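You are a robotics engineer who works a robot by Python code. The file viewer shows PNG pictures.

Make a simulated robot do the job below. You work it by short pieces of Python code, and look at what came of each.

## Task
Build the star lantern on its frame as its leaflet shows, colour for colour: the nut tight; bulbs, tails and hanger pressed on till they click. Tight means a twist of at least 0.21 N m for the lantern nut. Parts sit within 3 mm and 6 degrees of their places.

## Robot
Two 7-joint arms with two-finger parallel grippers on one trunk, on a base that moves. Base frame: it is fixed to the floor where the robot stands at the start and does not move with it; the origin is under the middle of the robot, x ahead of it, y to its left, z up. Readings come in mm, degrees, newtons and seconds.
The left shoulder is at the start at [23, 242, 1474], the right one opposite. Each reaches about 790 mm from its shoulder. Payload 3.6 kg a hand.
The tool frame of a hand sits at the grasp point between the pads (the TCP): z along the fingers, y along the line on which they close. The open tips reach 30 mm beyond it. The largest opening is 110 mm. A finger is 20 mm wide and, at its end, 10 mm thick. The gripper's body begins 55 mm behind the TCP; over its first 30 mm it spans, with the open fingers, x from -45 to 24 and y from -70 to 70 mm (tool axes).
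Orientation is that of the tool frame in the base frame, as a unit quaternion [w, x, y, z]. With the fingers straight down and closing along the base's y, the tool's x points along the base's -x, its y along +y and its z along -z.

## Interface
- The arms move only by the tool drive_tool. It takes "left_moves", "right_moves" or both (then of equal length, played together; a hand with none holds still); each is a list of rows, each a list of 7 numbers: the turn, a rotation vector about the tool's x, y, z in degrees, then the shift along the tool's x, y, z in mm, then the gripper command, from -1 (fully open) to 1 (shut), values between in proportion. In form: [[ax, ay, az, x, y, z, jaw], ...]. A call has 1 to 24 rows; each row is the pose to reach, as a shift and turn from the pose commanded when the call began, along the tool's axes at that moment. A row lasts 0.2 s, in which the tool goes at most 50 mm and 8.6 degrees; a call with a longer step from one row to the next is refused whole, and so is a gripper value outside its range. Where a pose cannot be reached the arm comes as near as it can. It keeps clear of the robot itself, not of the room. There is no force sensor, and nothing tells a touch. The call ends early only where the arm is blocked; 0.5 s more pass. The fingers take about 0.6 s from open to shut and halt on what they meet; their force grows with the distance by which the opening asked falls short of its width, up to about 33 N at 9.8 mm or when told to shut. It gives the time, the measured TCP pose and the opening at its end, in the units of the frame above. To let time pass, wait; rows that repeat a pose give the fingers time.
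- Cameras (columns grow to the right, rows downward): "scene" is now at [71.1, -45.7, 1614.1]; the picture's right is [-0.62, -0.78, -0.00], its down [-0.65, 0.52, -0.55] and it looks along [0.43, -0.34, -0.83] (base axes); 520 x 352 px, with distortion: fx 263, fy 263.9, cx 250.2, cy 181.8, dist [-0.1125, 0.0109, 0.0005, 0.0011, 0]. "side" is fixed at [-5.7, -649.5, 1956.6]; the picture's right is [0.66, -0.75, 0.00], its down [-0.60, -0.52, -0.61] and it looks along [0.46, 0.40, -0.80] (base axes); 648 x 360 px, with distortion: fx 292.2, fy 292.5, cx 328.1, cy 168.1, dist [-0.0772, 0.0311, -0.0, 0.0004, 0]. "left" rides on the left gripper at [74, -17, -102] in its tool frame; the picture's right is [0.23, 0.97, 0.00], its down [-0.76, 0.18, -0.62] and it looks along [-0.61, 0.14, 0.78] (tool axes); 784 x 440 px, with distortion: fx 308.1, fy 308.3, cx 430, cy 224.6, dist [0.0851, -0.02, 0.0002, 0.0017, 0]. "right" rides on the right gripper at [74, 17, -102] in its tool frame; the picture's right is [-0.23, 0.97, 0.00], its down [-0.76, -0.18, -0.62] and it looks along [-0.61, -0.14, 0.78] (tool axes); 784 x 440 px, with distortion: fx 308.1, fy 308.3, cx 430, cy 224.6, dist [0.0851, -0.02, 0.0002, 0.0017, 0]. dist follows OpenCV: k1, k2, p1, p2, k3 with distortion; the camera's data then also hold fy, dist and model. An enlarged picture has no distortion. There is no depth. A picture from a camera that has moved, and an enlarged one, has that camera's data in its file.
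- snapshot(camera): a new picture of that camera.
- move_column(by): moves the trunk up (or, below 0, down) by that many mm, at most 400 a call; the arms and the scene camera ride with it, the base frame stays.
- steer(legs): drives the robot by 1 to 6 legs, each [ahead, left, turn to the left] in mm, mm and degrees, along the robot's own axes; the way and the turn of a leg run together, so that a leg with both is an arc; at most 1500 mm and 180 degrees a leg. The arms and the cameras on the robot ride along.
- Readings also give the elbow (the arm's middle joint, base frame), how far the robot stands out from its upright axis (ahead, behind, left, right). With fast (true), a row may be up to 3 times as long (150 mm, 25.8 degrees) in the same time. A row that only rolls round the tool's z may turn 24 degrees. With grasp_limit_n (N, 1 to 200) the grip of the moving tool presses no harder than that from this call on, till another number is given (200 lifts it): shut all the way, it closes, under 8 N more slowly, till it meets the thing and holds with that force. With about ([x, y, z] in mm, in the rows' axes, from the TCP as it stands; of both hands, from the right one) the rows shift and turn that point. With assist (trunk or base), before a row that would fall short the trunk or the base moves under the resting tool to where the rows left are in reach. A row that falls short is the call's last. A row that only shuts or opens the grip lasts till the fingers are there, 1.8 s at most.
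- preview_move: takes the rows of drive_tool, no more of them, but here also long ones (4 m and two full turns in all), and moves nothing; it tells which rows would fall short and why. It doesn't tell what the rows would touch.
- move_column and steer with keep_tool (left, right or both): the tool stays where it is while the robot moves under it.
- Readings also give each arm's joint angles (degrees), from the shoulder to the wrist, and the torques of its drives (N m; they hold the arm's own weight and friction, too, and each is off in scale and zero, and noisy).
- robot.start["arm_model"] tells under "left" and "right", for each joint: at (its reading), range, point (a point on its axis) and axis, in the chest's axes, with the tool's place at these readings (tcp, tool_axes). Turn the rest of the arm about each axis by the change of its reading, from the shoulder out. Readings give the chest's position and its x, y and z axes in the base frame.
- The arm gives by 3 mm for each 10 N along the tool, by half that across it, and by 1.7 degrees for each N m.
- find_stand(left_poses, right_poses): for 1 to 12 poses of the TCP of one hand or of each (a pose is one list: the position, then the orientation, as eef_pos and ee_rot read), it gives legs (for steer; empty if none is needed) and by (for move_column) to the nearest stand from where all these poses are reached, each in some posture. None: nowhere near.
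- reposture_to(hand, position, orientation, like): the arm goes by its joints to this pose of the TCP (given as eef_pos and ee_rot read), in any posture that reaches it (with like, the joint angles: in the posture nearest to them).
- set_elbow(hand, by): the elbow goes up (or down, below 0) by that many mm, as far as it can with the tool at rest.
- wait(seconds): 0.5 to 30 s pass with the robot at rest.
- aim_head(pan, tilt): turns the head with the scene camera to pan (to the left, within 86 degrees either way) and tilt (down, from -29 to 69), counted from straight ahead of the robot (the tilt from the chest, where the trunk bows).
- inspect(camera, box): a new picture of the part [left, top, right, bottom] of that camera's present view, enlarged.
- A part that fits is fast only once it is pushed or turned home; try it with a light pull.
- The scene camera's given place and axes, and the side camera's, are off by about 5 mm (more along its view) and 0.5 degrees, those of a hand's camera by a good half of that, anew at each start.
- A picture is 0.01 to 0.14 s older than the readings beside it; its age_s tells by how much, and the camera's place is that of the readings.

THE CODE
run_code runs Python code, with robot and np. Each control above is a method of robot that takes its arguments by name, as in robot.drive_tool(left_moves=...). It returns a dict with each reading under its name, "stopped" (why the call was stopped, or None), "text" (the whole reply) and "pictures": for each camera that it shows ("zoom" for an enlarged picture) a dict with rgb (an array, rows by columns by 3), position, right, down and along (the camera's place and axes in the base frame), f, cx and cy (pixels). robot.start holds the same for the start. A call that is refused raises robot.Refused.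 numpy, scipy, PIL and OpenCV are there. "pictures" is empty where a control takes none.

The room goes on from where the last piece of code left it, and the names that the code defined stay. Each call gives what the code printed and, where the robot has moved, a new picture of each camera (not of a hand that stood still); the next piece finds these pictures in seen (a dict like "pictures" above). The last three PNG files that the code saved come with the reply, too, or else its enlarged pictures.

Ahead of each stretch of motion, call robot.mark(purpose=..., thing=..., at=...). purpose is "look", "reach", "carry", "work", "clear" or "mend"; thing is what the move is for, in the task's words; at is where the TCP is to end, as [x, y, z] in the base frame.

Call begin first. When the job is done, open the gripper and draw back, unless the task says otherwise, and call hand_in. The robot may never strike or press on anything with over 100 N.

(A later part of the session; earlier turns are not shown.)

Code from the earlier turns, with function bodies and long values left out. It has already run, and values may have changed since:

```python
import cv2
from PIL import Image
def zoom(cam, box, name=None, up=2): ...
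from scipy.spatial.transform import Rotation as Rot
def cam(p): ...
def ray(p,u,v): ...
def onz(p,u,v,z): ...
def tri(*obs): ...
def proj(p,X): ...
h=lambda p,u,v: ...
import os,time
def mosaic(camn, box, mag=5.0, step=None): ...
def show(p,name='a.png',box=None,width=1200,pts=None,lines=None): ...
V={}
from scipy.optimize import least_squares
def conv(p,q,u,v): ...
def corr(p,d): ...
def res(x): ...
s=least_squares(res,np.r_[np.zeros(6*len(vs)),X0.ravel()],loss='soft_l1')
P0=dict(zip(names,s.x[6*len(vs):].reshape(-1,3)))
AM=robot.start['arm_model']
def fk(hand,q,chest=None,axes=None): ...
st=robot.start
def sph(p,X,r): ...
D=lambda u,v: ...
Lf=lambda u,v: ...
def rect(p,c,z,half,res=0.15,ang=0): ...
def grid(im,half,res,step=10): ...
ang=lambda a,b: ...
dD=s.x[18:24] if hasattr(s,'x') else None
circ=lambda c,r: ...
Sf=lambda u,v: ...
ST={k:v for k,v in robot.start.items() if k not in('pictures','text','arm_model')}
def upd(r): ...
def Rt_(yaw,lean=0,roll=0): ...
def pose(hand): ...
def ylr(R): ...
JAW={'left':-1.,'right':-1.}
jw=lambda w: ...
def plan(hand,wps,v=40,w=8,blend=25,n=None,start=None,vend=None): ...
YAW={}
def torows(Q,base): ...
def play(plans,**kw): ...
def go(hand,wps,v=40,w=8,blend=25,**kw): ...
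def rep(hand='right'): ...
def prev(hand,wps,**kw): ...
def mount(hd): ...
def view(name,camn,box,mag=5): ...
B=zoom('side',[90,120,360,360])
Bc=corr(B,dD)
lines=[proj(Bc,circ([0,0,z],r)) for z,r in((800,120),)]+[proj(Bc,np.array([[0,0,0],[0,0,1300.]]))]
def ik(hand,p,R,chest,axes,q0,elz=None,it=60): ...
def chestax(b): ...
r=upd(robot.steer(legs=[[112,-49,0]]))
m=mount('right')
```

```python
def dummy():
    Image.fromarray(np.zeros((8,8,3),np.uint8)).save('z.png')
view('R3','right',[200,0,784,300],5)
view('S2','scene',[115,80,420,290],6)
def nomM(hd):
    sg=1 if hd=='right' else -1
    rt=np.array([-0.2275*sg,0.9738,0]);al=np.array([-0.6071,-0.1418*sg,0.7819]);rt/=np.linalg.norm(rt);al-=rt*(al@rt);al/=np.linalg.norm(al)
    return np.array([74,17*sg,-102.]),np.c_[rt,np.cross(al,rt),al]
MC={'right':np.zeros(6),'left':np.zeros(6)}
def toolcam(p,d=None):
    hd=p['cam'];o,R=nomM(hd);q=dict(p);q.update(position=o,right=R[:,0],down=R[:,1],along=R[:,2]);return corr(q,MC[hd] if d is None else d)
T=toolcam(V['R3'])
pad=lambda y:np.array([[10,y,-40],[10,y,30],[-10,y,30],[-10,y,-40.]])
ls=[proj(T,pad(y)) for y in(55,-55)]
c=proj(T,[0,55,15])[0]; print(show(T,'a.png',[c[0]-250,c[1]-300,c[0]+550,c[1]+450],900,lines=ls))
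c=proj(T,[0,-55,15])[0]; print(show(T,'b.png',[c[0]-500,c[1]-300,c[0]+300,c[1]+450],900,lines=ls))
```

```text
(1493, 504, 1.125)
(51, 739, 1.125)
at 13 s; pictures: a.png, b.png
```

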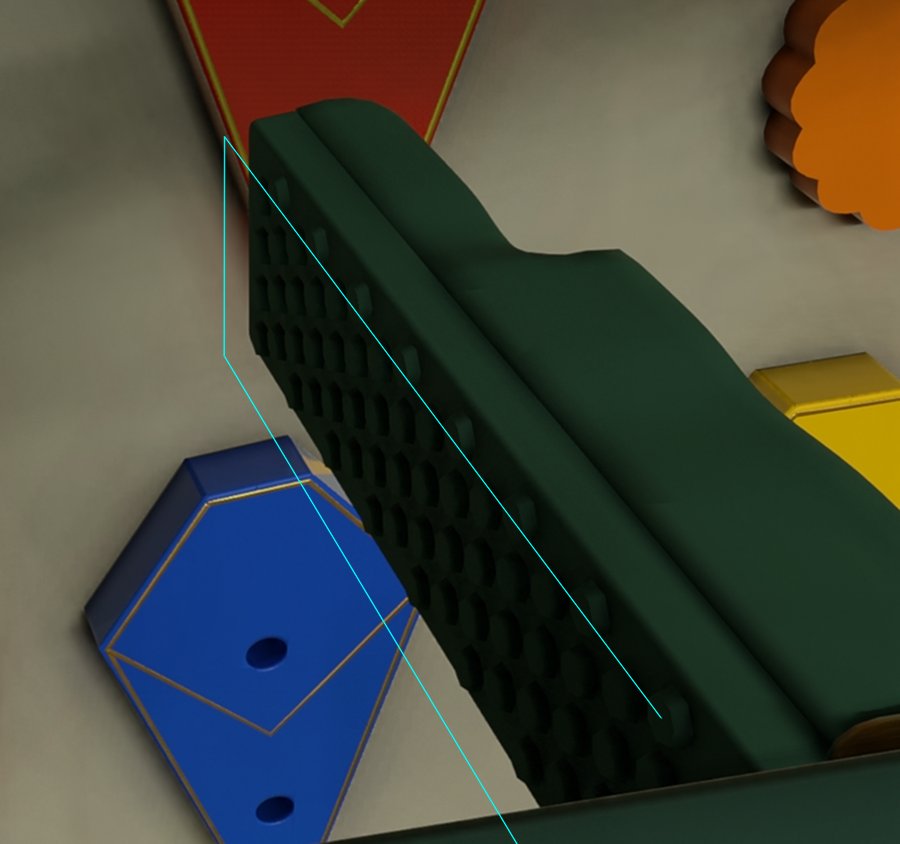

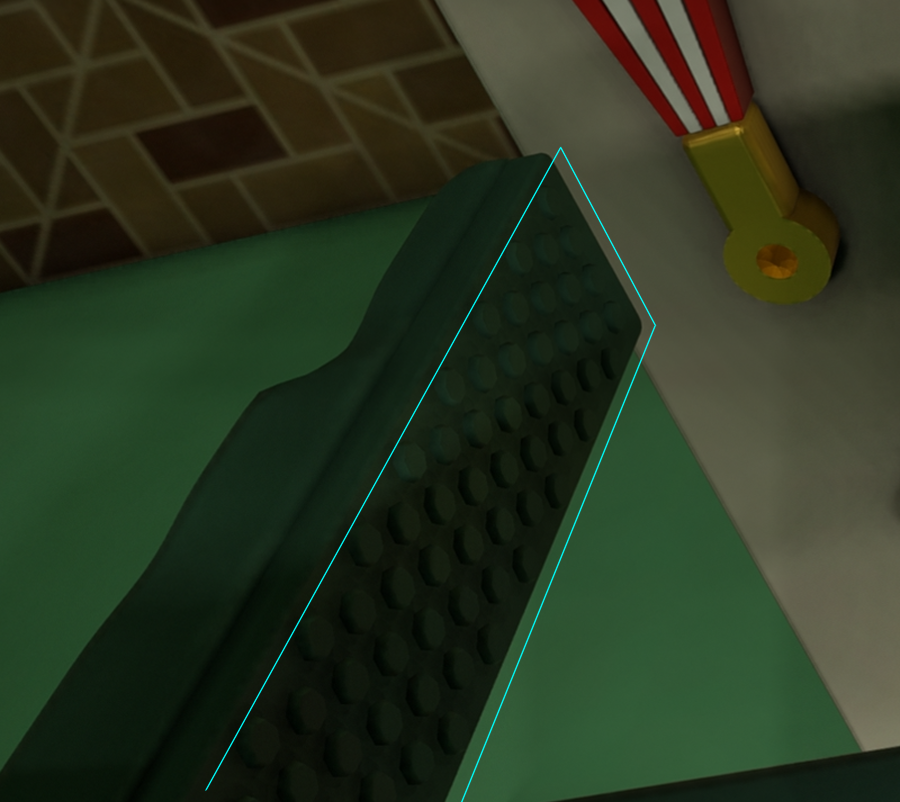

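```python
from scipy.ndimage import gaussian_filter1d, map_coordinates
from scipy.sparse import lil_matrix
def rpose(rd,hd):
    w,x,y,z=rd[hd+'_ee_rot']; return np.array(rd[hd+'_eef_pos'],float),Rot.from_quat([x,y,z,w]).as_matrix()
for v in('L0','R0','S0','D0'): V[v]['read']={k:x for k,x in robot.start.items() if k not in('pictures','text','arm_model')}
def setcam(p,o,R):
    q=dict(p);q.update(position=o,right=R[:,0],down=R[:,1],along=R[:,2]);return q
def toolpose(p,d):
    t,R=rpose(p['read'],p['cam']); return t+d[:3],Rot.from_rotvec(np.radians(d[3:6])).as_matrix()@R
def viewcam(p,d,mc):
    """camera of view p with pose correction d and mount correction mc"""
    if p['cam'] in('left','right'):
        t,R=toolpose(p,d);o,Rc=nomM(p['cam']);o=o+Rc@mc[:3];Rc=Rc@Rot.from_rotvec(np.radians(mc[3:])).as_matrix()
        return setcam(p,t+R@o,R@Rc)
    return corr(p,d)
def hitbox(o,D,lo,hi):
    with np.errstate(divide='ignore',invalid='ignore'):
        a=(np.array(lo)-o)/D;b=(np.array(hi)-o)/D
    t0=np.nanmax(np.minimum(a,b),1);t1=np.nanmin(np.maximum(a,b),1)
    return (t1>=t0)&(t0<0.995)&(t1>0)
def gripmask(p,c,X,m=2.):
    if p['cam'] not in('left','right'): return np.ones(len(X),bool)
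    T=toolcam(p);o,Rc=cam(T);oc,R=cam(c);Xt=(X-oc)@R@Rc.T+o;D=Xt-o;w=p['read'][p['cam']+'_grip_width']/2
    hit=hitbox(o,D,[-45,-75,-90],[24+m,75,-55+m])
    for sg in(1,-1):
        for y1,z0,z1,xx in((11,-60,30,10),(19,-60,4,11),(24,-60,-38,15)):
            ys=sorted([sg*(w-m*.5),sg*(w+y1+m)]);hit|=hitbox(o,D,[-xx-m*.5,ys[0],z0],[xx+m*.5,ys[1],z1+m*.5])
    return ~hit
def samp(img,uv):
    sh=uv.shape[:-1];u=uv.reshape(-1,1,2).astype(np.float32);out=[]
    for i in range(0,len(u),30000): out.append(cv2.remap(img,u[i:i+30000,:,0],u[i:i+30000,:,1],cv2.INTER_LINEAR)[:,0])
    return np.concatenate(out).reshape(*sh,3)
def cls(c,name):
    r,g,b=c[:,0]+1,c[:,1]+1,c[:,2]+1
    return {'wood':(r>70)&(g/r>.62)&(g/r<.97)&(b/r<.62)&(b/r>.2),'sock':(g>r*1.45)&(g>b*1.35),'red':(r>g*2)&(r>b*2),'yel':(b<.25*r)&(g>.6*r),'gold':(b<.5*r)&(g>.55*r),
      'blu':(b>r*1.8)&(b>g*1.3),'pur':(b>g*1.6)&(r>g*1.2),'grn':(g>r*1.8)&(g>b*1.5),'ora':(r>g*1.5)&(b<.25*r),'wht':(b>.7*r)&(r>.75*g)&(g>60),'any':r>0}[name]
def findedges(p,c,X,N,Tn,klass,rng,inset=1.0):
    """X: model edge points, N: direction into the material, Tn: tangent. Gives the edge's pixel, its normal, px per mm, ok."""
    if 'flt' not in p: p['flt']=cv2.GaussianBlur(p['rgb'].astype(np.float32),(0,0),0.7)
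    img=p['flt'];H,W=img.shape[:2];o,R=cam(c);dep=(X-o)@R[:,2]
    uv=proj(c,X);t=proj(c,X+.1*Tn)-uv;t/=np.linalg.norm(t,axis=1)[:,None]+1e-9;n=np.c_[-t[:,1],t[:,0]]
    dn=((proj(c,X+.1*N)-uv)*n).sum(1)/.1;n*=np.sign(dn)[:,None];sc=c['f']/dep
    ok=(dep>20)&(uv[:,0]>8)&(uv[:,0]<W-8)&(uv[:,1]>8)&(uv[:,1]<H-8)&gripmask(p,c,X)
    uv[~ok]=10
    ok&=p['valid'][uv[:,1].astype(int),uv[:,0].astype(int)]
    rp=np.maximum(rng*np.abs(dn),2.0);K=41;s=np.linspace(-1,1,K)[None,:]*rp[:,None]
    def prof(s): return np.mean([samp(img,uv[:,None]+s[...,None]*n[:,None]+a*t[:,None]) for a in(-1.2,0,1.2)],0)
    g=np.linalg.norm(np.sqrt(prof(s+.9))-np.sqrt(prof(s-.9)),axis=2)
    w=g*np.exp(-.5*(np.linspace(-1,1,K)/.9)**2);i=w[:,1:-1].argmax(1)+1;a=np.arange(len(X))
    for _ in range(3): i=np.clip(i+np.where(g[a,i+1]>g[a,i],1,np.where(g[a,i-1]>g[a,i],-1,0)),1,K-2)
    den=g[a,i-1]-2*g[a,i]+g[a,i+1];off=np.clip(np.where(den<-1e-9,.5*(g[a,i-1]-g[a,i+1])/np.minimum(den,-1e-9),0),-1,1)
    d=s[a,i]+off*2*rp/(K-1);e=uv+d[:,None]*n
    ok&=(g[a,i]>.35)&(i>1)&(i<K-2)
    col=samp(img,e+n*np.maximum(inset*np.abs(dn),2)[:,None])
    for k in set(klass): m=klass==k; ok[m]&=cls(col[m],k)
    return e,n,sc,ok
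# ---- models; G holds the shared shape values
G=dict(zf=816.,zs=826.,hw=7.,Ro=113.,Ri=103.,Rs=102.,rso=8.5,rsi=5.7,rpad=15.,Lend=155.5,zp=812.,rh=3.5,dh=40.,zo=808.,zr=810.,rr=9.,zt=810.,r1=50.,r2=90.,r3=147.,rp=3.)
def circle(c,r,z,sg,n=28,a0=0,a1=360):
    a=np.radians(np.linspace(a0,a1,n,endpoint=False)+(a1-a0)/n/2);e=np.c_[np.cos(a),np.sin(a),0*a]
    return np.array([c[0],c[1],z])+r*e,sg*e,np.c_[-e[:,1],e[:,0],0*a]
def line(a,b,z,nrm,n):
    a=np.r_[a,z];b=np.r_[b,z];t=(b-a)/np.linalg.norm(b-a)
    return np.linspace(a,b,n),np.tile(np.r_[nrm,0],(n,1)),np.tile(t,(n,1))
U=lambda d:np.array([np.cos(np.radians(d)),np.sin(np.radians(d))])
def model(kind,q,G,eye=None):
    E=[];c=np.array(q[:2]);yaw=q[2] if len(q)>2 else 0
    add=lambda e,k,tag,w=1.:E.append((*e,np.full(len(e[0]),k,object),np.full(len(e[0]),tag,object),np.full(len(e[0]),w)))
    if kind=='frame':
        for k in range(5):
            u=U(yaw+72*k);v=U(yaw+72*k+90);sc=c+G['Rs']*U(yaw+72*k+36)
            for sg in(1,-1):
                add(line(c+20*u+sg*G['hw']*v,c+99*u+sg*G['hw']*v,G['zf'],-sg*v,16),'wood','spoke',.5)
                if k in(0,2,3): add(line(c+117*u+sg*G['hw']*v,c+152*u+sg*G['hw']*v,G['zf'],-sg*v,8),'wood','spoke',.5)
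            if k in(0,2,3): add(line(c+G['Lend']*u-5*v,c+G['Lend']*u+5*v,G['zf'],-u,5),'wood','end',.5)
            for a0,a1 in((6,26),(46,66)):
                add(circle(c,G['Ro'],G['zf'],-1,7,yaw+72*k+a0,yaw+72*k+a1),'wood','ring',.4);add(circle(c,G['Ri'],G['zf'],1,7,yaw+72*k+a0,yaw+72*k+a1),'wood','ring',.4)
            add(circle(sc,G['rpad'],G['zf'],-1,12,yaw+72*k+36+110,yaw+72*k+36+250),'wood','pad',.6)
            add(circle(sc,G['rso'],G['zs'],-1,24),'sock','so%d'%k);add(circle(sc,G['rsi'],G['zs'],1,24),'sock','si%d'%k)
            if eye is not None:
              for j,(r,hh) in enumerate(((G['r1'],9),(G['r2'],9),(G['r3'],6),(0,22))):
                if (j==2 and k in(1,4)) or (j==3 and k): continue
                pc=c+r*u;d=pc-eye[:2];d/=np.linalg.norm(d);l=np.r_[-d[1],d[0],0];zz=np.linspace(2,hh,5)
                for sg in(1,-1): add((np.c_[np.tile(pc,(5,1)),G['zf']+zz]+sg*G['rp']*l,np.tile(-sg*l,(5,1)),np.tile([0,0,1.],(5,1))),'gold','peg%d%d'%(k,j),.7)
    elif kind in('red','yel','blu','pur','grn'):
        z=q[3] if len(q)>3 else G['zp']
        add(circle(c,G['rh'],z,1),kind,'h1');add(circle(c+G['dh']*U(yaw),G['rh'],z,1),kind,'h2')
    elif kind=='ora': add(circle(c,G['rh'],q[3] if len(q)>3 else G['zo'],1),'ora','h')
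    elif kind=='ros': add(circle(c,G['rr'],q[3] if len(q)>3 else G['zr'],1,36),'wht','h')
    elif kind=='eye': add(circle(c,G.get('reye',3.4),q[3] if len(q)>3 else G['zt'],1),'gold','h')
    return [np.concatenate(x) for x in zip(*E)]
OB={'frame':('frame',np.array([539.6,-120.7,-4.7]))}
for n,a in(('red','r'),('yel','y'),('blu','b'),('pur','p'),('grn','g')): OB[n]=(n,np.r_[P0[a+'1'][:2],ang(a+'1',a+'2')])
OB['ora']=('ora',P0['o'][:2].copy())
for n in('ros1','ros2','ros3','ros4'): OB[n]=('ros',P0[n][:2].copy())
for n in('t1','t2','hg'): OB[n]=('eye',P0[n][:2].copy())
def overlay(vn,c,objs,name='a.png',box=None,width=1200):
    pts=np.concatenate([proj(c,model(*OB[o],G,cam(c)[0])[0]) for o in objs])
    return show(V[vn],name,box,width,pts=pts)
MC['right']=np.array([.4,.1,1.8,0,-.3,.27]);MC['left']=np.array([.6,.6,-2.5,-.07,.05,-.26])
DV={v:np.zeros(6) for v in V}
DV['S0']=DV['S1']=DV['S2']=s.x[12:18].copy();DV['D0']=DV['D1']=s.x[18:24].copy()
VC=lambda v:viewcam(V[v],DV.setdefault(v,np.zeros(6)),MC.get(V[v]['cam']))
overlay('R3',VC('R3'),OB,'a.png',width=1400); overlay('S2',VC('S2'),OB,'b.png',width=1400)
```

```text
at 13 s; pictures: a.png, b.png
```

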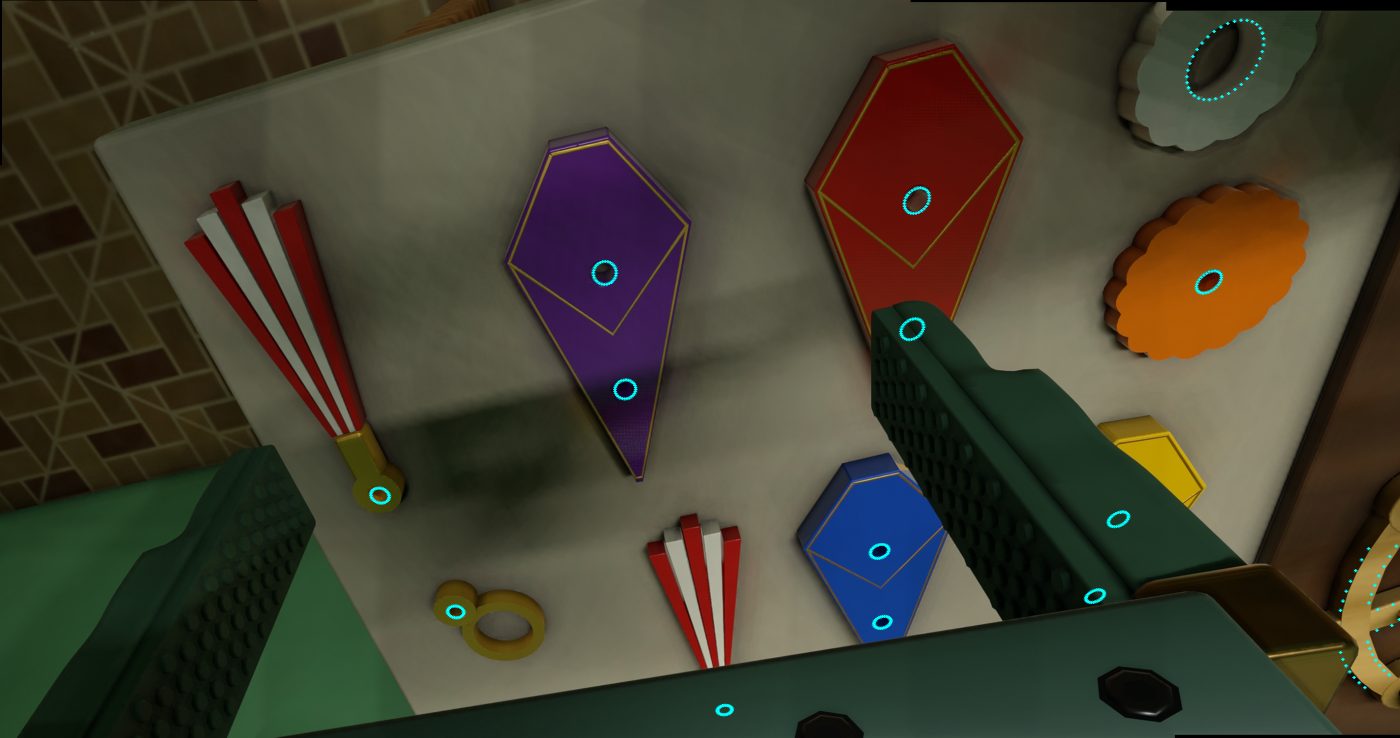

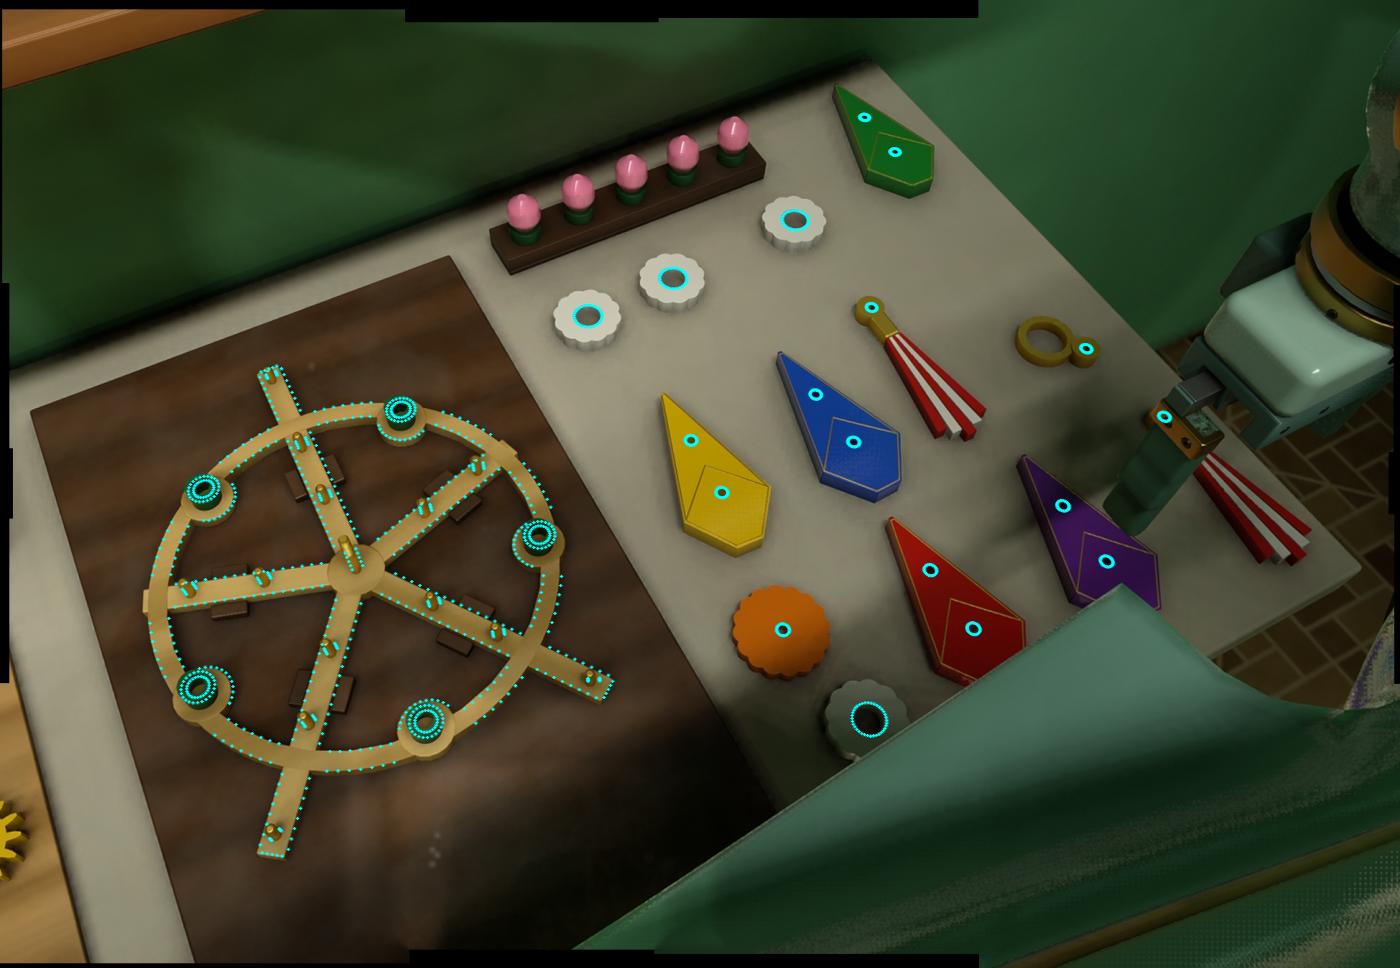

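```python
MC['scene']=s.x[12:18].copy();MC['side']=s.x[18:24].copy()
for v in V: DV[v]=np.zeros(6)
def viewcam(p,d,mc):
    if p['cam'] in('left','right'):
        t,R=toolpose(p,d);o,Rc=nomM(p['cam']);o=o+Rc@mc[:3];Rc=Rc@Rot.from_rotvec(np.radians(mc[3:])).as_matrix()
        return setcam(p,t+R@o,R@Rc)
    return corr(p,d+mc)
VO={}  # view -> objects seen
EDG={}
def measure(vn,objs,rng):
    c=VC(vn);eye=cam(c)[0]
    for o in objs:
        X,N,Tn,kl,tag,w=model(*OB[o],G,eye)
        e,n,sc,ok=findedges(V[vn],c,X,N,Tn,kl,rng)
        if ok.sum()>=8: EDG[vn,o]=(e,n,sc,ok,w)
        else: EDG.pop((vn,o),None)
def eres(vn,o,c=None):
    e,n,sc,ok,w=EDG[vn,o];c=c or VC(vn)
    X=model(*OB[o],G,cam(c)[0])[0][ok]
    d=((proj(c,X)-e[ok])*n[ok]).sum(1)
    return d*w[ok]/np.hypot(.5,.10*sc[ok]),d/sc[ok]
PRI={'left':np.repeat([.5,.12],3),'right':np.repeat([.5,.12],3),'scene':np.repeat([1.5,.25],3),'side':np.repeat([.3,.05],3)}
MPRI={'left':np.repeat([2.5,.3],3),'right':np.repeat([2.5,.3],3),'scene':np.repeat([5,.5],3),'side':np.repeat([5,.5],3)}
EXTRA=[]
def ba(views,objs=(),gs=(),mcs=(),it=3,pairs=None,cov=False,oprior=5.):
    pairs=pairs or [k for k in EDG if k[0] in views or k[1] in objs or (mcs and V[k[0]]['cam'] in mcs)]
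    par=[('v',v,i) for v in views for i in range(6)]+[('o',o,i) for o in objs for i in range(len(OB[o][1]))]+[('g',g,0) for g in gs]+[('m',m,i) for m in mcs for i in range(6)]
    def inc(pp,d):
        t,k,i=pp
        if t=='v':DV[k][i]+=d
        elif t=='o':OB[k][1][i]+=d
        elif t=='g':G[k]+=d
        else:MC[k][i]+=d
    for _ in range(it):
        H=np.zeros((len(par),)*2);b=np.zeros(len(par))
        for vn,o in pairs:
            r0,_=eres(vn,o)
            idx=[j for j,(t,k,i) in enumerate(par) if (t=='v' and k==vn) or (t=='o' and k==o) or (t=='g' and (k in FG)==(OB[o][0]=='frame')) or (t=='m' and k==V[vn]['cam'])]
            if not idx: continue
            J=np.zeros((len(r0),len(idx)))
            for a,j in enumerate(idx):
                inc(par[j],1e-3);J[:,a]=(eres(vn,o)[0]-r0)/1e-3;inc(par[j],-1e-3)
            w=1/(1+(r0/1.5)**2)*0.3
            H[np.ix_(idx,idx)]+=J.T@(J*w[:,None]);b[idx]+=J.T@(w*r0)
        for j,(t,k,i) in enumerate(par):
            if t=='v': sg=V[k].get('pri',PRI[V[k]['cam']])[i];H[j,j]+=sg**-2;b[j]+=DV[k][i]/sg**2
            elif t=='m': sg=MPRI[k][i];H[j,j]+=sg**-2;b[j]+=MC[k][i]/sg**2
            else: H[j,j]+=oprior**-2
        if mcs:
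          for fn in EXTRA:
            r0=fn();idx=[j for j,pp in enumerate(par) if pp[0]=='m'];J=np.zeros((len(r0),len(idx)))
            for a,j in enumerate(idx):
                inc(par[j],1e-3);J[:,a]=(fn()-r0)/1e-3;inc(par[j],-1e-3)
            H[np.ix_(idx,idx)]+=J.T@J;b[idx]+=J.T@r0
        dx=-np.linalg.solve(H,b)
        for pp,d in zip(par,dx): inc(pp,d)
    if cov: return dict(zip(par,np.sqrt(np.diag(np.linalg.inv(H)))))
FG=['zf','zs','hw','Ro','Ri','Rs','rso','rsi','rpad','Lend','r1','r2','r3','rp']
G['reye']=3.4
allv=['L0','R0','R1','R2','R3','S0','S1','S2','D0']
gs=FG+['zp','rh','dh','zo','zr','rr','zt','reye']
t0=time.time()
for rng in(2.5,1.5,.8):
    for v in allv: measure(v,OB,rng)
    sd=ba(allv,list(OB),gs,list(MC),it=2,cov=True)
print(time.time()-t0)
def stat(views):
    for v in views: print(v,DV[v],{o:(int(EDG[v,o][3].sum()),round(float(np.median(np.abs(eres(v,o)[1]))),2)) for (w,o) in EDG if w==v})
stat(allv)
print({g:(round(G[g],2),round(sd['g',g,0],2)) for g in gs}); 
for m in MC: print(m,MC[m],np.array([sd['m',m,i] for i in range(6)]))
for o in OB: print(o,OB[o][1])
```

```text
14.122953176498413
L0 [-0.07 -0.02  0.06 -0.02 -0.02  0.03] {'frame': (413, 0.12), 'yel': (32, 0.25), 'blu': (23, 0.26), 'ora': (14, 0.24), 'ros2': (16, 0.3), 'ros3': (16, 0.31), 't1': (16, 0.28)}
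R0 [-0.05 -0.12  0.05  0.04  0.01  0.05] {'red': (47, 0.08), 'ora': (28, 0.03), 'ros4': (20, 0.04), 't2': (28, 0.04), 'hg': (28, 0.04)}
R1 [-0.09 -0.51 -0.21 -0.07  0.04 -0.07] {'red': (28, 0.08), 'pur': (28, 0.04)}
R2 [ 0.19  0.07  0.18  0.02 -0.04 -0.01] {'red': (28, 0.08), 'pur': (28, 0.04)}
R3 [ 0.04  0.61 -0.06 -0.05 -0.02 -0.08] {'red': (28, 0.13), 'blu': (28, 0.03), 'pur': (55, 0.15), 'ora': (28, 0.09), 'ros4': (35, 0.12), 't2': (28, 0.13), 'hg': (28, 0.07)}
S0 [-0.13  0.21  0.29 -0.01  0.04  0.01] {'frame': (612, 0.16), 'red': (56, 0.1), 'yel': (56, 0.08), 'blu': (56, 0.11), 'pur': (56, 0.09), 'grn': (56, 0.22), 'ora': (28, 0.08), 'ros1': (36, 0.06), 'ros2': (36, 0.06), 'ros3': (36, 0.08), 'ros4': (36, 0.06), 't1': (28, 0.11), 't2': (28, 0.19), 'hg': (28, 0.17)}
S1 [ 0.67  0.78  0.33  0.03 -0.01  0.02] {'frame': (724, 0.17), 'ros1': (36, 0.05)}
S2 [-0.17 -0.71 -0.26 -0.04  0.04  0.02] {'frame': (673, 0.13), 'red': (56, 0.08), 'yel': (56, 0.04), 'blu': (56, 0.05), 'pur': (56, 0.06), 'grn': (56, 0.16), 'ora': (28, 0.05), 'ros1': (36, 0.07), 'ros2': (36, 0.04), 'ros3': (36, 0.03), 'ros4': (22, 0.07), 't1': (28, 0.06), 't2': (12, 0.34), 'hg': (28, 0.06)}
D0 [-0.   -0.01 -0.01 -0.    0.    0.  ] {'frame': (729, 0.24), 'red': (56, 0.09), 'yel': (56, 0.18), 'blu': (56, 0.21), 'pur': (56, 0.13), 'grn': (56, 0.22), 'ora': (28, 0.22), 'ros1': (36, 0.15), 'ros2': (36, 0.16), 'ros3': (36, 0.16), 'ros4': (36, 0.07), 't1': (28, 0.1), 't2': (28, 0.12), 'hg': (28, 0.13)}
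{'zf': (np.float64(816.87), np.float64(1.38)), 'zs': (np.float64(828.68), np.float64(1.37)), 'hw': (np.float64(6.96), np.float64(0.04)), 'Ro': (np.float64(112.96), np.float64(0.22)), 'Ri': (np.float64(102.32), np.float64(0.2)), 'Rs': (np.float64(101.36), np.float64(0.19)), 'rso': (np.float64(8.18), np.float64(0.04)), 'rsi': (np.float64(5.76), np.float64(0.04)), 'rpad': (np.float64(14.53), np.float64(0.07)), 'Lend': (np.float64(155.87), np.float64(0.32)), 'r1': (np.float64(49.93), np.float64(0.11)), 'r2': (np.float64(89.8), np.float64(0.18)), 'r3': (np.float64(145.71), np.float64(0.28)), 'rp': (np.float64(2.88), np.float64(0.03)), 'zp': (np.float64(813.19), np.float64(1.37)), 'rh': (np.float64(3.39), np.float64(0.01)), 'dh': (np.float64(39.99), np.float64(0.08)), 'zo': (np.float64(809.11), np.float64(1.38)), 'zr': (np.float64(811.21), np.float64(1.37)), 'rr': (np.float64(8.86), np.float64(0.03)), 'zt': (np.float64(811.17), np.float64(1.37)), 'reye': (np.float64(3.28), np.float64(0.03))}
right [ 2.06  0.67  1.85 -0.2  -0.56  0.31] [1.19 1.25 1.23 0.1  0.1  0.11]
left [-0.07 -0.52 -2.35 -0.1  -0.02 -0.25] [1.3  1.38 1.35 0.12 0.13 0.14]
scene [ 4.12  3.01  4.07 -0.1   0.27  0.21] [1.62 1.5  1.77 0.14 0.15 0.17]
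side [-1.08 -1.46 -3.4  -0.35  0.22  0.1 ] [1.9  1.94 2.08 0.09 0.1  0.11]
frame [ 541.11 -121.25   -4.8 ]
red [ 333.09 -389.34   -4.84]
yel [ 476.45 -322.97   -7.5 ]
blu [ 463.47 -410.19   -2.41]
pur [ 324.46 -480.97   -6.76]
grn [ 644.23 -591.56   -5.92]
ora [ 388.91 -302.76]
ros1 [ 632.12 -326.81]
ros2 [ 629.53 -391.08]
ros3 [ 629.24 -491.62]
ros4 [ 324.13 -309.84]
t1 [ 540.61 -487.07]
t2 [ 376.9  -584.79]
hg [ 441.37 -581.6 ]
at 13 s; pictures: none, as the robot has not moved
```

```python
EST={}
_pose=pose
def pose(hand):
    if hand in EST and EST[hand][0]==ST['t']: return EST[hand][1]
    return _pose(hand)
def useview(vn):
    p=V[vn];EST[p['cam']]=(ST['t'],toolpose(p,DV[vn]))
def grip(hand,j,**kw):
    r=upd(robot.drive_tool(**{hand+'_moves':[[0,0,0,0,0,0,float(j)]]},**kw));JAW[hand]=j;return r
SG=11.
def ptgrasp(o): 
    q=OB[o][1];return np.r_[q[:2]+SG*U(q[2]),G['zp']-12+33.],q[2]
g,yw=ptgrasp('red');print(g,yw)
wps=[(g+[0,0,50],yw,jw(68)),(g,yw,jw(68))]
print(prev('right',wps))
robot.mark(purpose="reach", thing="red star point", at=g.tolist())
go('right',wps);rep()
view('R4','right',[230,0,784,300],4)
for rng in(2.5,1.2,.7): measure('R4',OB,rng);ba(['R4'])
stat(['R4'])
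overlay('R4',VC('R4'),OB,'a.png',width=1300)
```

```text
[ 344.05 -390.27  834.19] -4.8374375047718035
every row is in reach
right t 14.5 pos [ 344.8 -388.8  840.9] ylr [-4.93  0.08  0.92] w 67.7 q [-24.0, 53.9, -4.7, 132.1, 74.4, -103.4, 72.6] elb [100.4, -543.4, 1068.3] chest [145.9, -48.3, 1248.8]
R4 [ 0.06 -0.56  0.45 -0.15 -0.    0.05] {'red': (26, 0.26), 'pur': (15, 0.19), 'ora': (28, 0.09), 'ros4': (22, 0.06)}
at 14 s; pictures: scene, right, side, a.png
```

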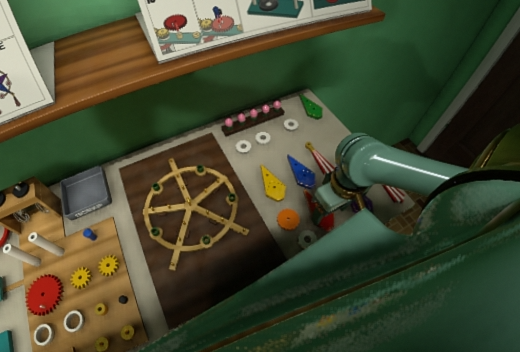

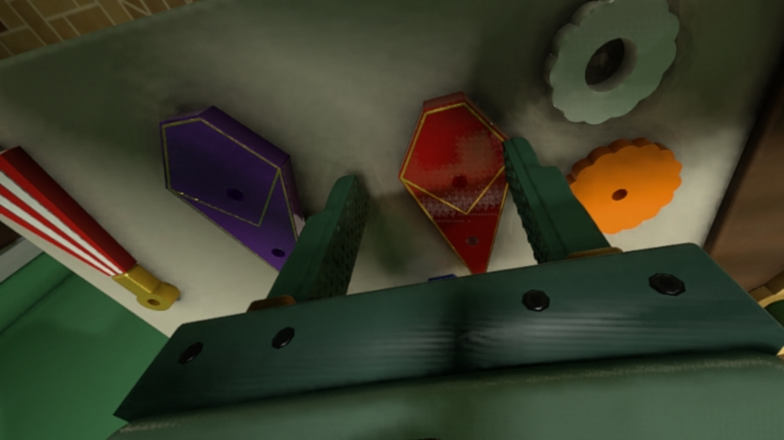

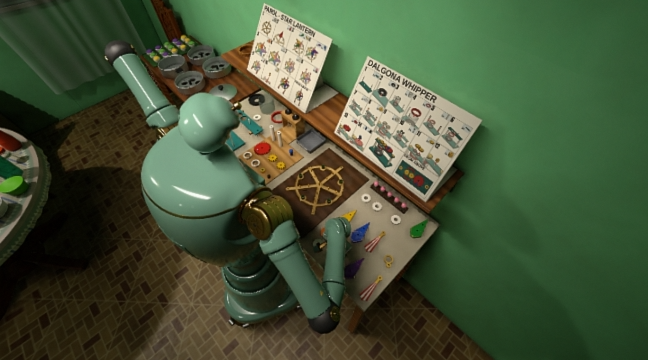

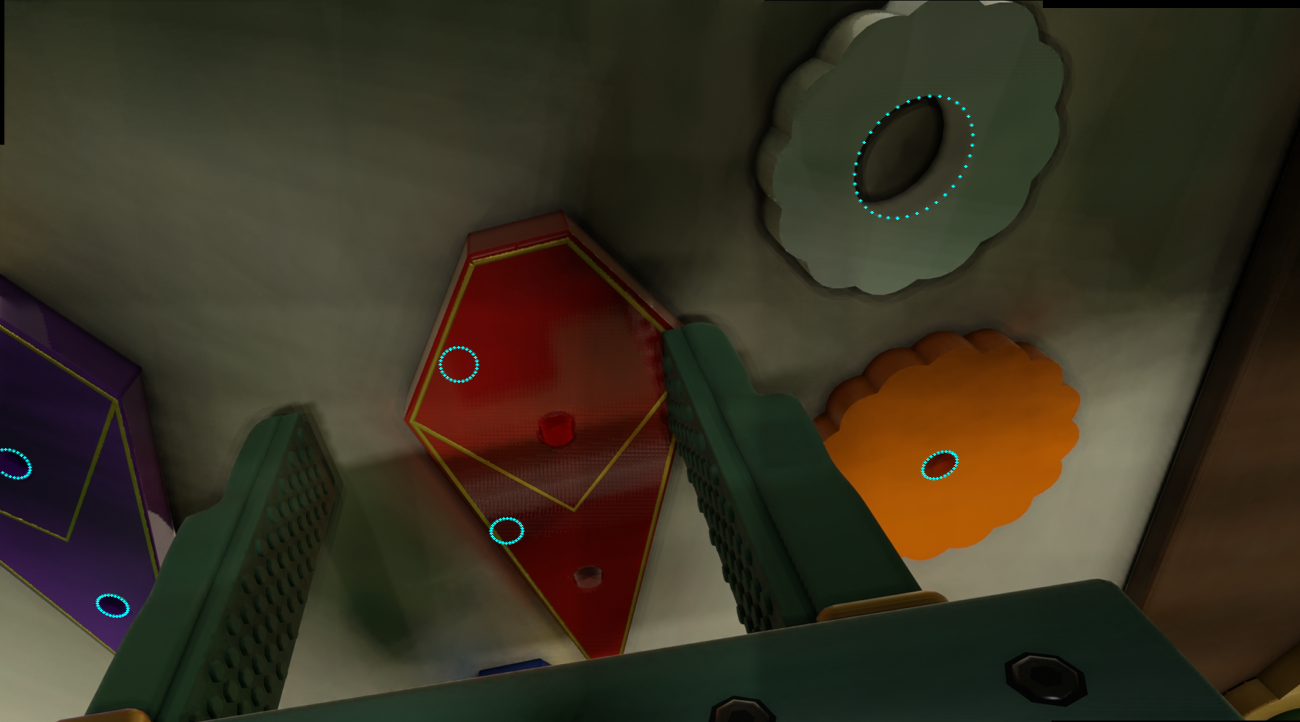

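```python
c=VC('R4');k=1300/V['R4']['rgb'].shape[1]
a=onz(c,557/k,429/k,813.2);b=onz(c,588/k,577/k,813.2);print(a,b,np.linalg.norm(a-b),np.degrees(np.arctan2(*(b-a)[1::-1])))
print(ST['right_joint torques'])
print(plan('right',wps,start=(np.array([311.6,-489.7,950.9]),Rt_(-5))))
zoom('scene',[275,170,365,240],'a.png');zoom('side',[300,210,380,290],'b.png')
```

```text
[ 352.1  -375.83  813.2 ] [ 391.62 -379.31  813.2 ] 39.67465376761965 -5.0286345909701735
[-1.8, 5.57, 0.5, -0.26, -0.13, -0.07, 0.05]
[[ 315.38 -478.1   943.12   -4.98    0.      0.     -0.24]
 [ 321.75 -458.6   930.03   -4.95    0.      0.     -0.24]
 [ 331.1  -429.95  910.81   -4.9     0.      0.     -0.24]
 [ 340.41 -401.42  890.04   -4.86    0.      0.     -0.24]
 [ 343.98 -390.48  864.1    -4.84    0.      0.     -0.24]
 [ 344.05 -390.27  845.79   -4.84    0.      0.     -0.24]
 [ 344.05 -390.27  834.19   -4.84    0.      0.     -0.24]]
at 14 s; pictures: a.png, b.png
```

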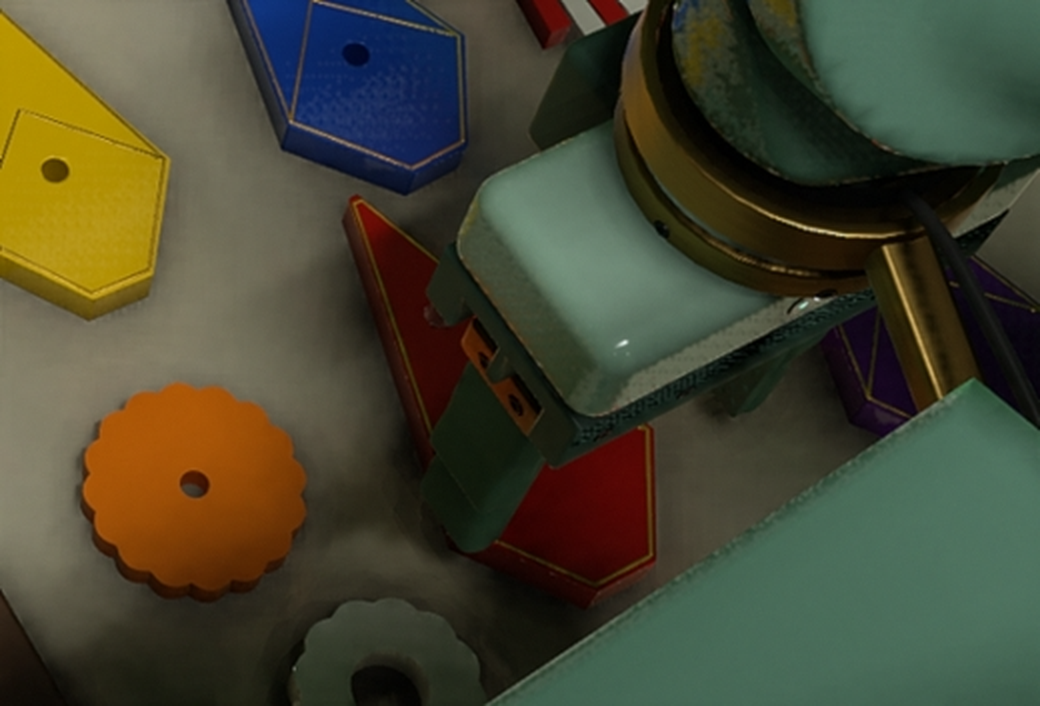

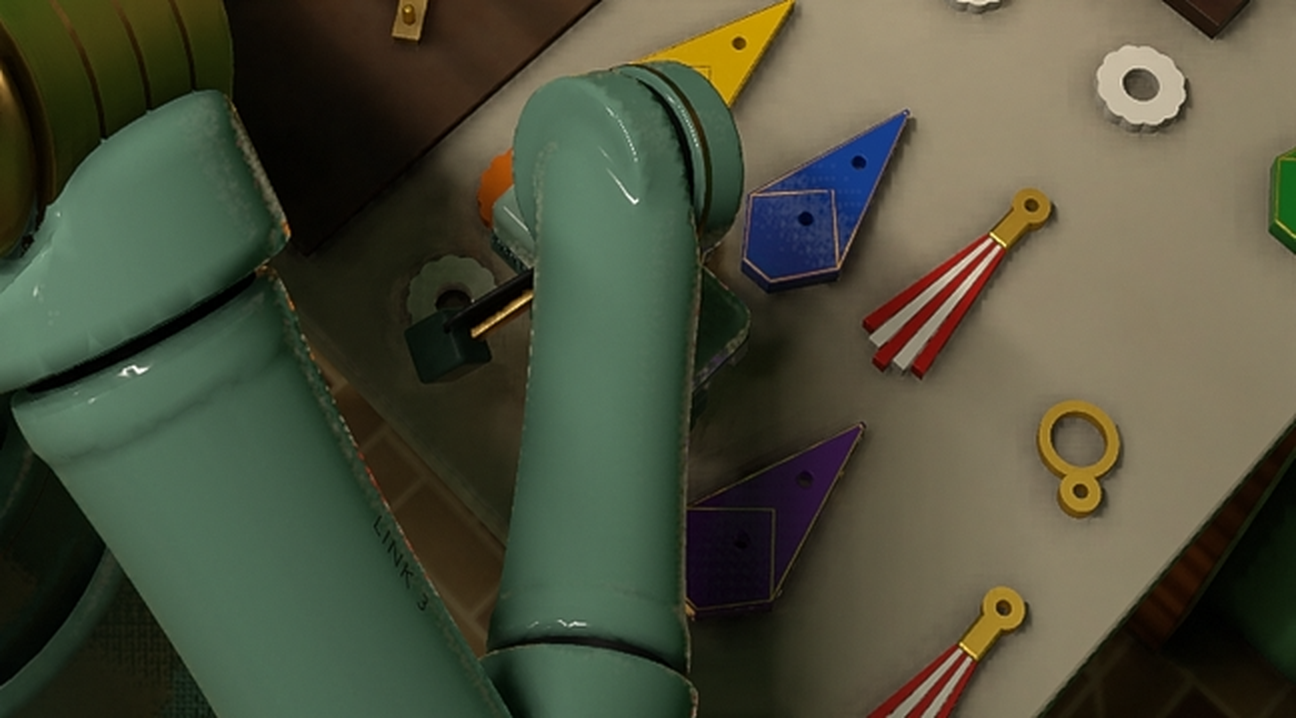

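```python
LAST={'right':(g.copy(),Rt_(yw))}
def pose(hand): return LAST[hand] if hand in LAST else _pose(hand)
def anchor(hand,vn=None): LAST[hand]=_pose(hand) if vn is None else toolpose(V[vn],DV[vn])
def play(plans,**kw):
    N=len(next(iter(plans.values())))
    nch=int(np.ceil(N/24)); cuts=np.linspace(0,N,nch+1).astype(int)
    for a,b in zip(cuts[:-1],cuts[1:]):
        args={hd+'_moves':[[float(x) for x in r] for r in torows(Q[a:b],pose(hd))] for hd,Q in plans.items()}
        r=upd(robot.drive_tool(**args,**kw))
        for hd,Q in plans.items():
            LAST[hd]=(Q[b-1,:3].copy(),Rt_(*Q[b-1,3:6])); JAW[hd]=float(Q[b-1,6]); YAW[hd]=Q[b-1,3]
        odd=[l for l in r['text'].split('\n') if 'reach' in l or 'block' in l or 'short' in l]
        if odd or r.get('stopped'):
            print('NOTE:',odd); raise RuntimeError('move fell short: '+str(r.get('stopped'))+str(odd))
    return r
def rep(hand='right'):
    p,R=_pose(hand); q,Rq=pose(hand)
    print(hand,'t',ST['t'],'pos',p,'ylr',ylr(R),'dev',p-q,'w',ST[hand+'_grip_width'],'q',ST[hand+'_joint angles'],'tq',ST[hand+'_joint torques'],'elb',ST[hand+'_elbow'],'chest z',ST['chest position'][2])
for key in [k for k in EDG if k==('R4','red')]: EDG.pop(key)
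OB['red2']=('red',np.array([352.1,-375.8,-5.0]))
g,yw=ptgrasp('red2')
robot.mark(purpose="mend", thing="red star point", at=(g+[0,0,20]).tolist())
go('right',[(pose('right')[0]+[0,0,22],None,None)],v=25);rep()
go('right',[(g+[0,0,22],yw,jw(63))],v=25);rep()
view('R5','right',[230,0,784,300],4)
for rng in(2.5,1.2,.7): measure('R5',['red2','ora','ros4','pur','blu','t2','hg'],rng);ba(['R5'],['red2'])
stat(['R5']);print(OB['red2'])
overlay('R5',VC('R5'),['red2','ora','ros4','pur','blu'],'a.png',width=1100)
```

```text
right t 15.4 pos [ 344.1 -390.1  856.2] ylr [-4.93 -0.12  0.11] dev [0.05 0.17 0.01] w 68.1 q [-24.3, 55.7, -3.3, 134.9, 77.3, -106.5, 76.2] tq [2.58, 7.48, 4.54, 3.63, 0.09, -0.05, 0.06] elb [102.0, -548.5, 1074.8] chest z 1247.5
right t 16.4 pos [ 363.3 -376.1  856.1] ylr [-4.93 -0.23 -0.01] dev [ 0.24  0.66 -0.09] w 63.1 q [-15.5, 54.2, -10.0, 132.9, 79.1, -110.8, 79.8] tq [3.12, 7.17, 4.72, 4.18, 0.1, 0.04, 0.04] elb [126.1, -540.5, 1063.1] chest z 1247.6
R5 [ 0.33 -1.15 -1.17  0.12 -0.1  -0.01] {'red2': (27, 0.2), 'ora': (28, 0.14), 'ros4': (13, 0.1), 'pur': (28, 0.07)}
('red', array([ 352.18, -376.36,   -5.39]))
at 16 s; pictures: scene, right, side, a.png
```

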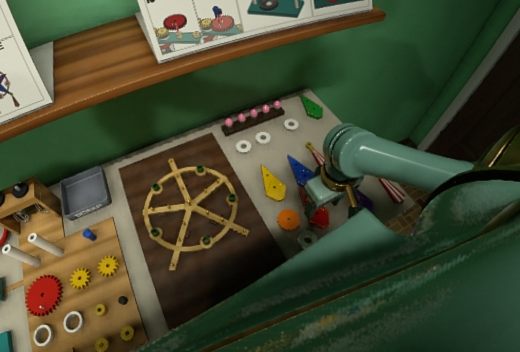

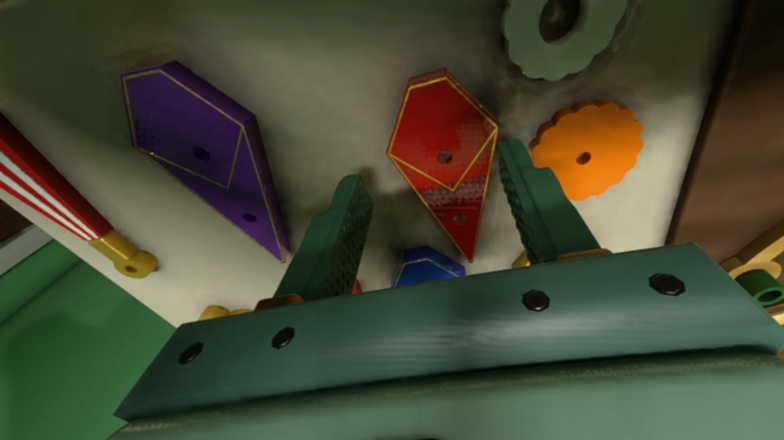

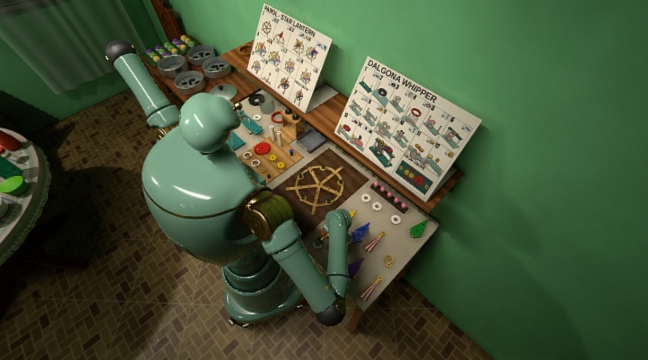

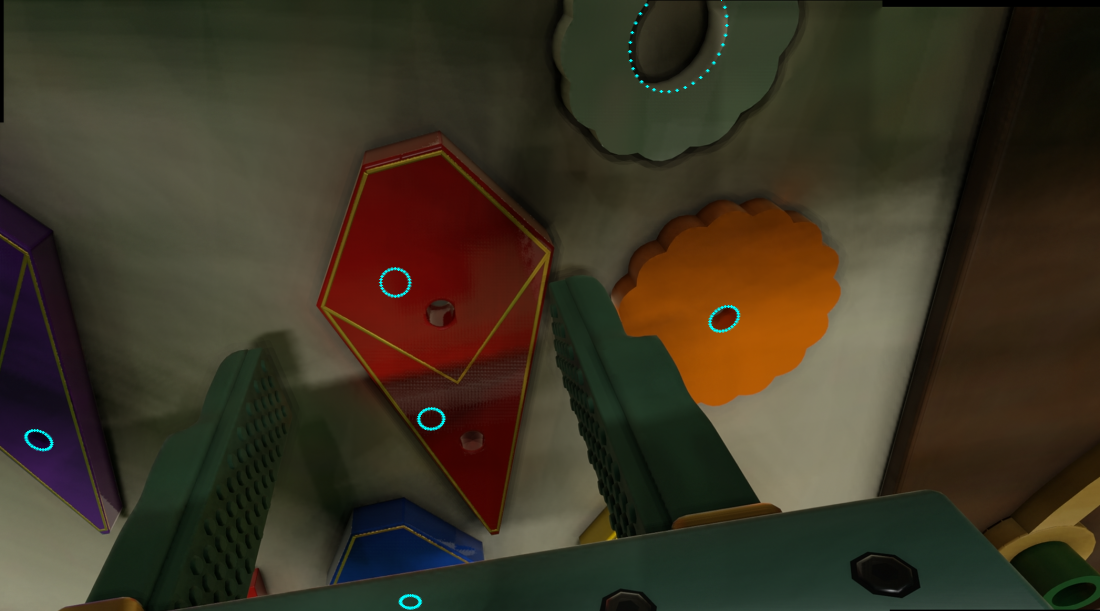

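```python
c=VC('R5');k=1100/V['R5']['rgb'].shape[1]
for z in(808,813.2,818):
    a=onz(c,440.5/k,313/k,z);b=onz(c,472/k,440.5/k,z);print(a,b,np.linalg.norm(a-b),np.degrees(np.arctan2(*(b-a)[1::-1])))
view('S3','scene',[265,160,375,245],6)
for rng in(2.5,1.2,.7): measure('S3',['ora','ros4','yel','blu'],rng);ba(['S3'])
stat(['S3'])
print(overlay('S3',VC('S3'),['red','red2','ora','ros4','pur','blu','yel'],'a.png',width=1100))
zoom('side',[300,210,380,290],'b.png')
```

```text
[ 365.5  -369.17  808.  ] [ 406.63 -372.24  808.  ] 41.243040273443135 -4.271560505513331
[ 362.98 -368.59  813.2 ] [ 402.67 -371.56  813.2 ] 39.79501808885403 -4.271560505513385
[ 360.66 -368.06  818.  ] [ 399.01 -370.92  818.  ] 38.45838222615641 -4.271560505513387
S3 [ 0.17 -0.03  0.01  0.02  0.01  0.02] {'ora': (28, 0.03), 'yel': (50, 0.04), 'blu': (56, 0.04)}
(0, 0, 1.610541727672035)
at 16 s; pictures: a.png, b.png
```

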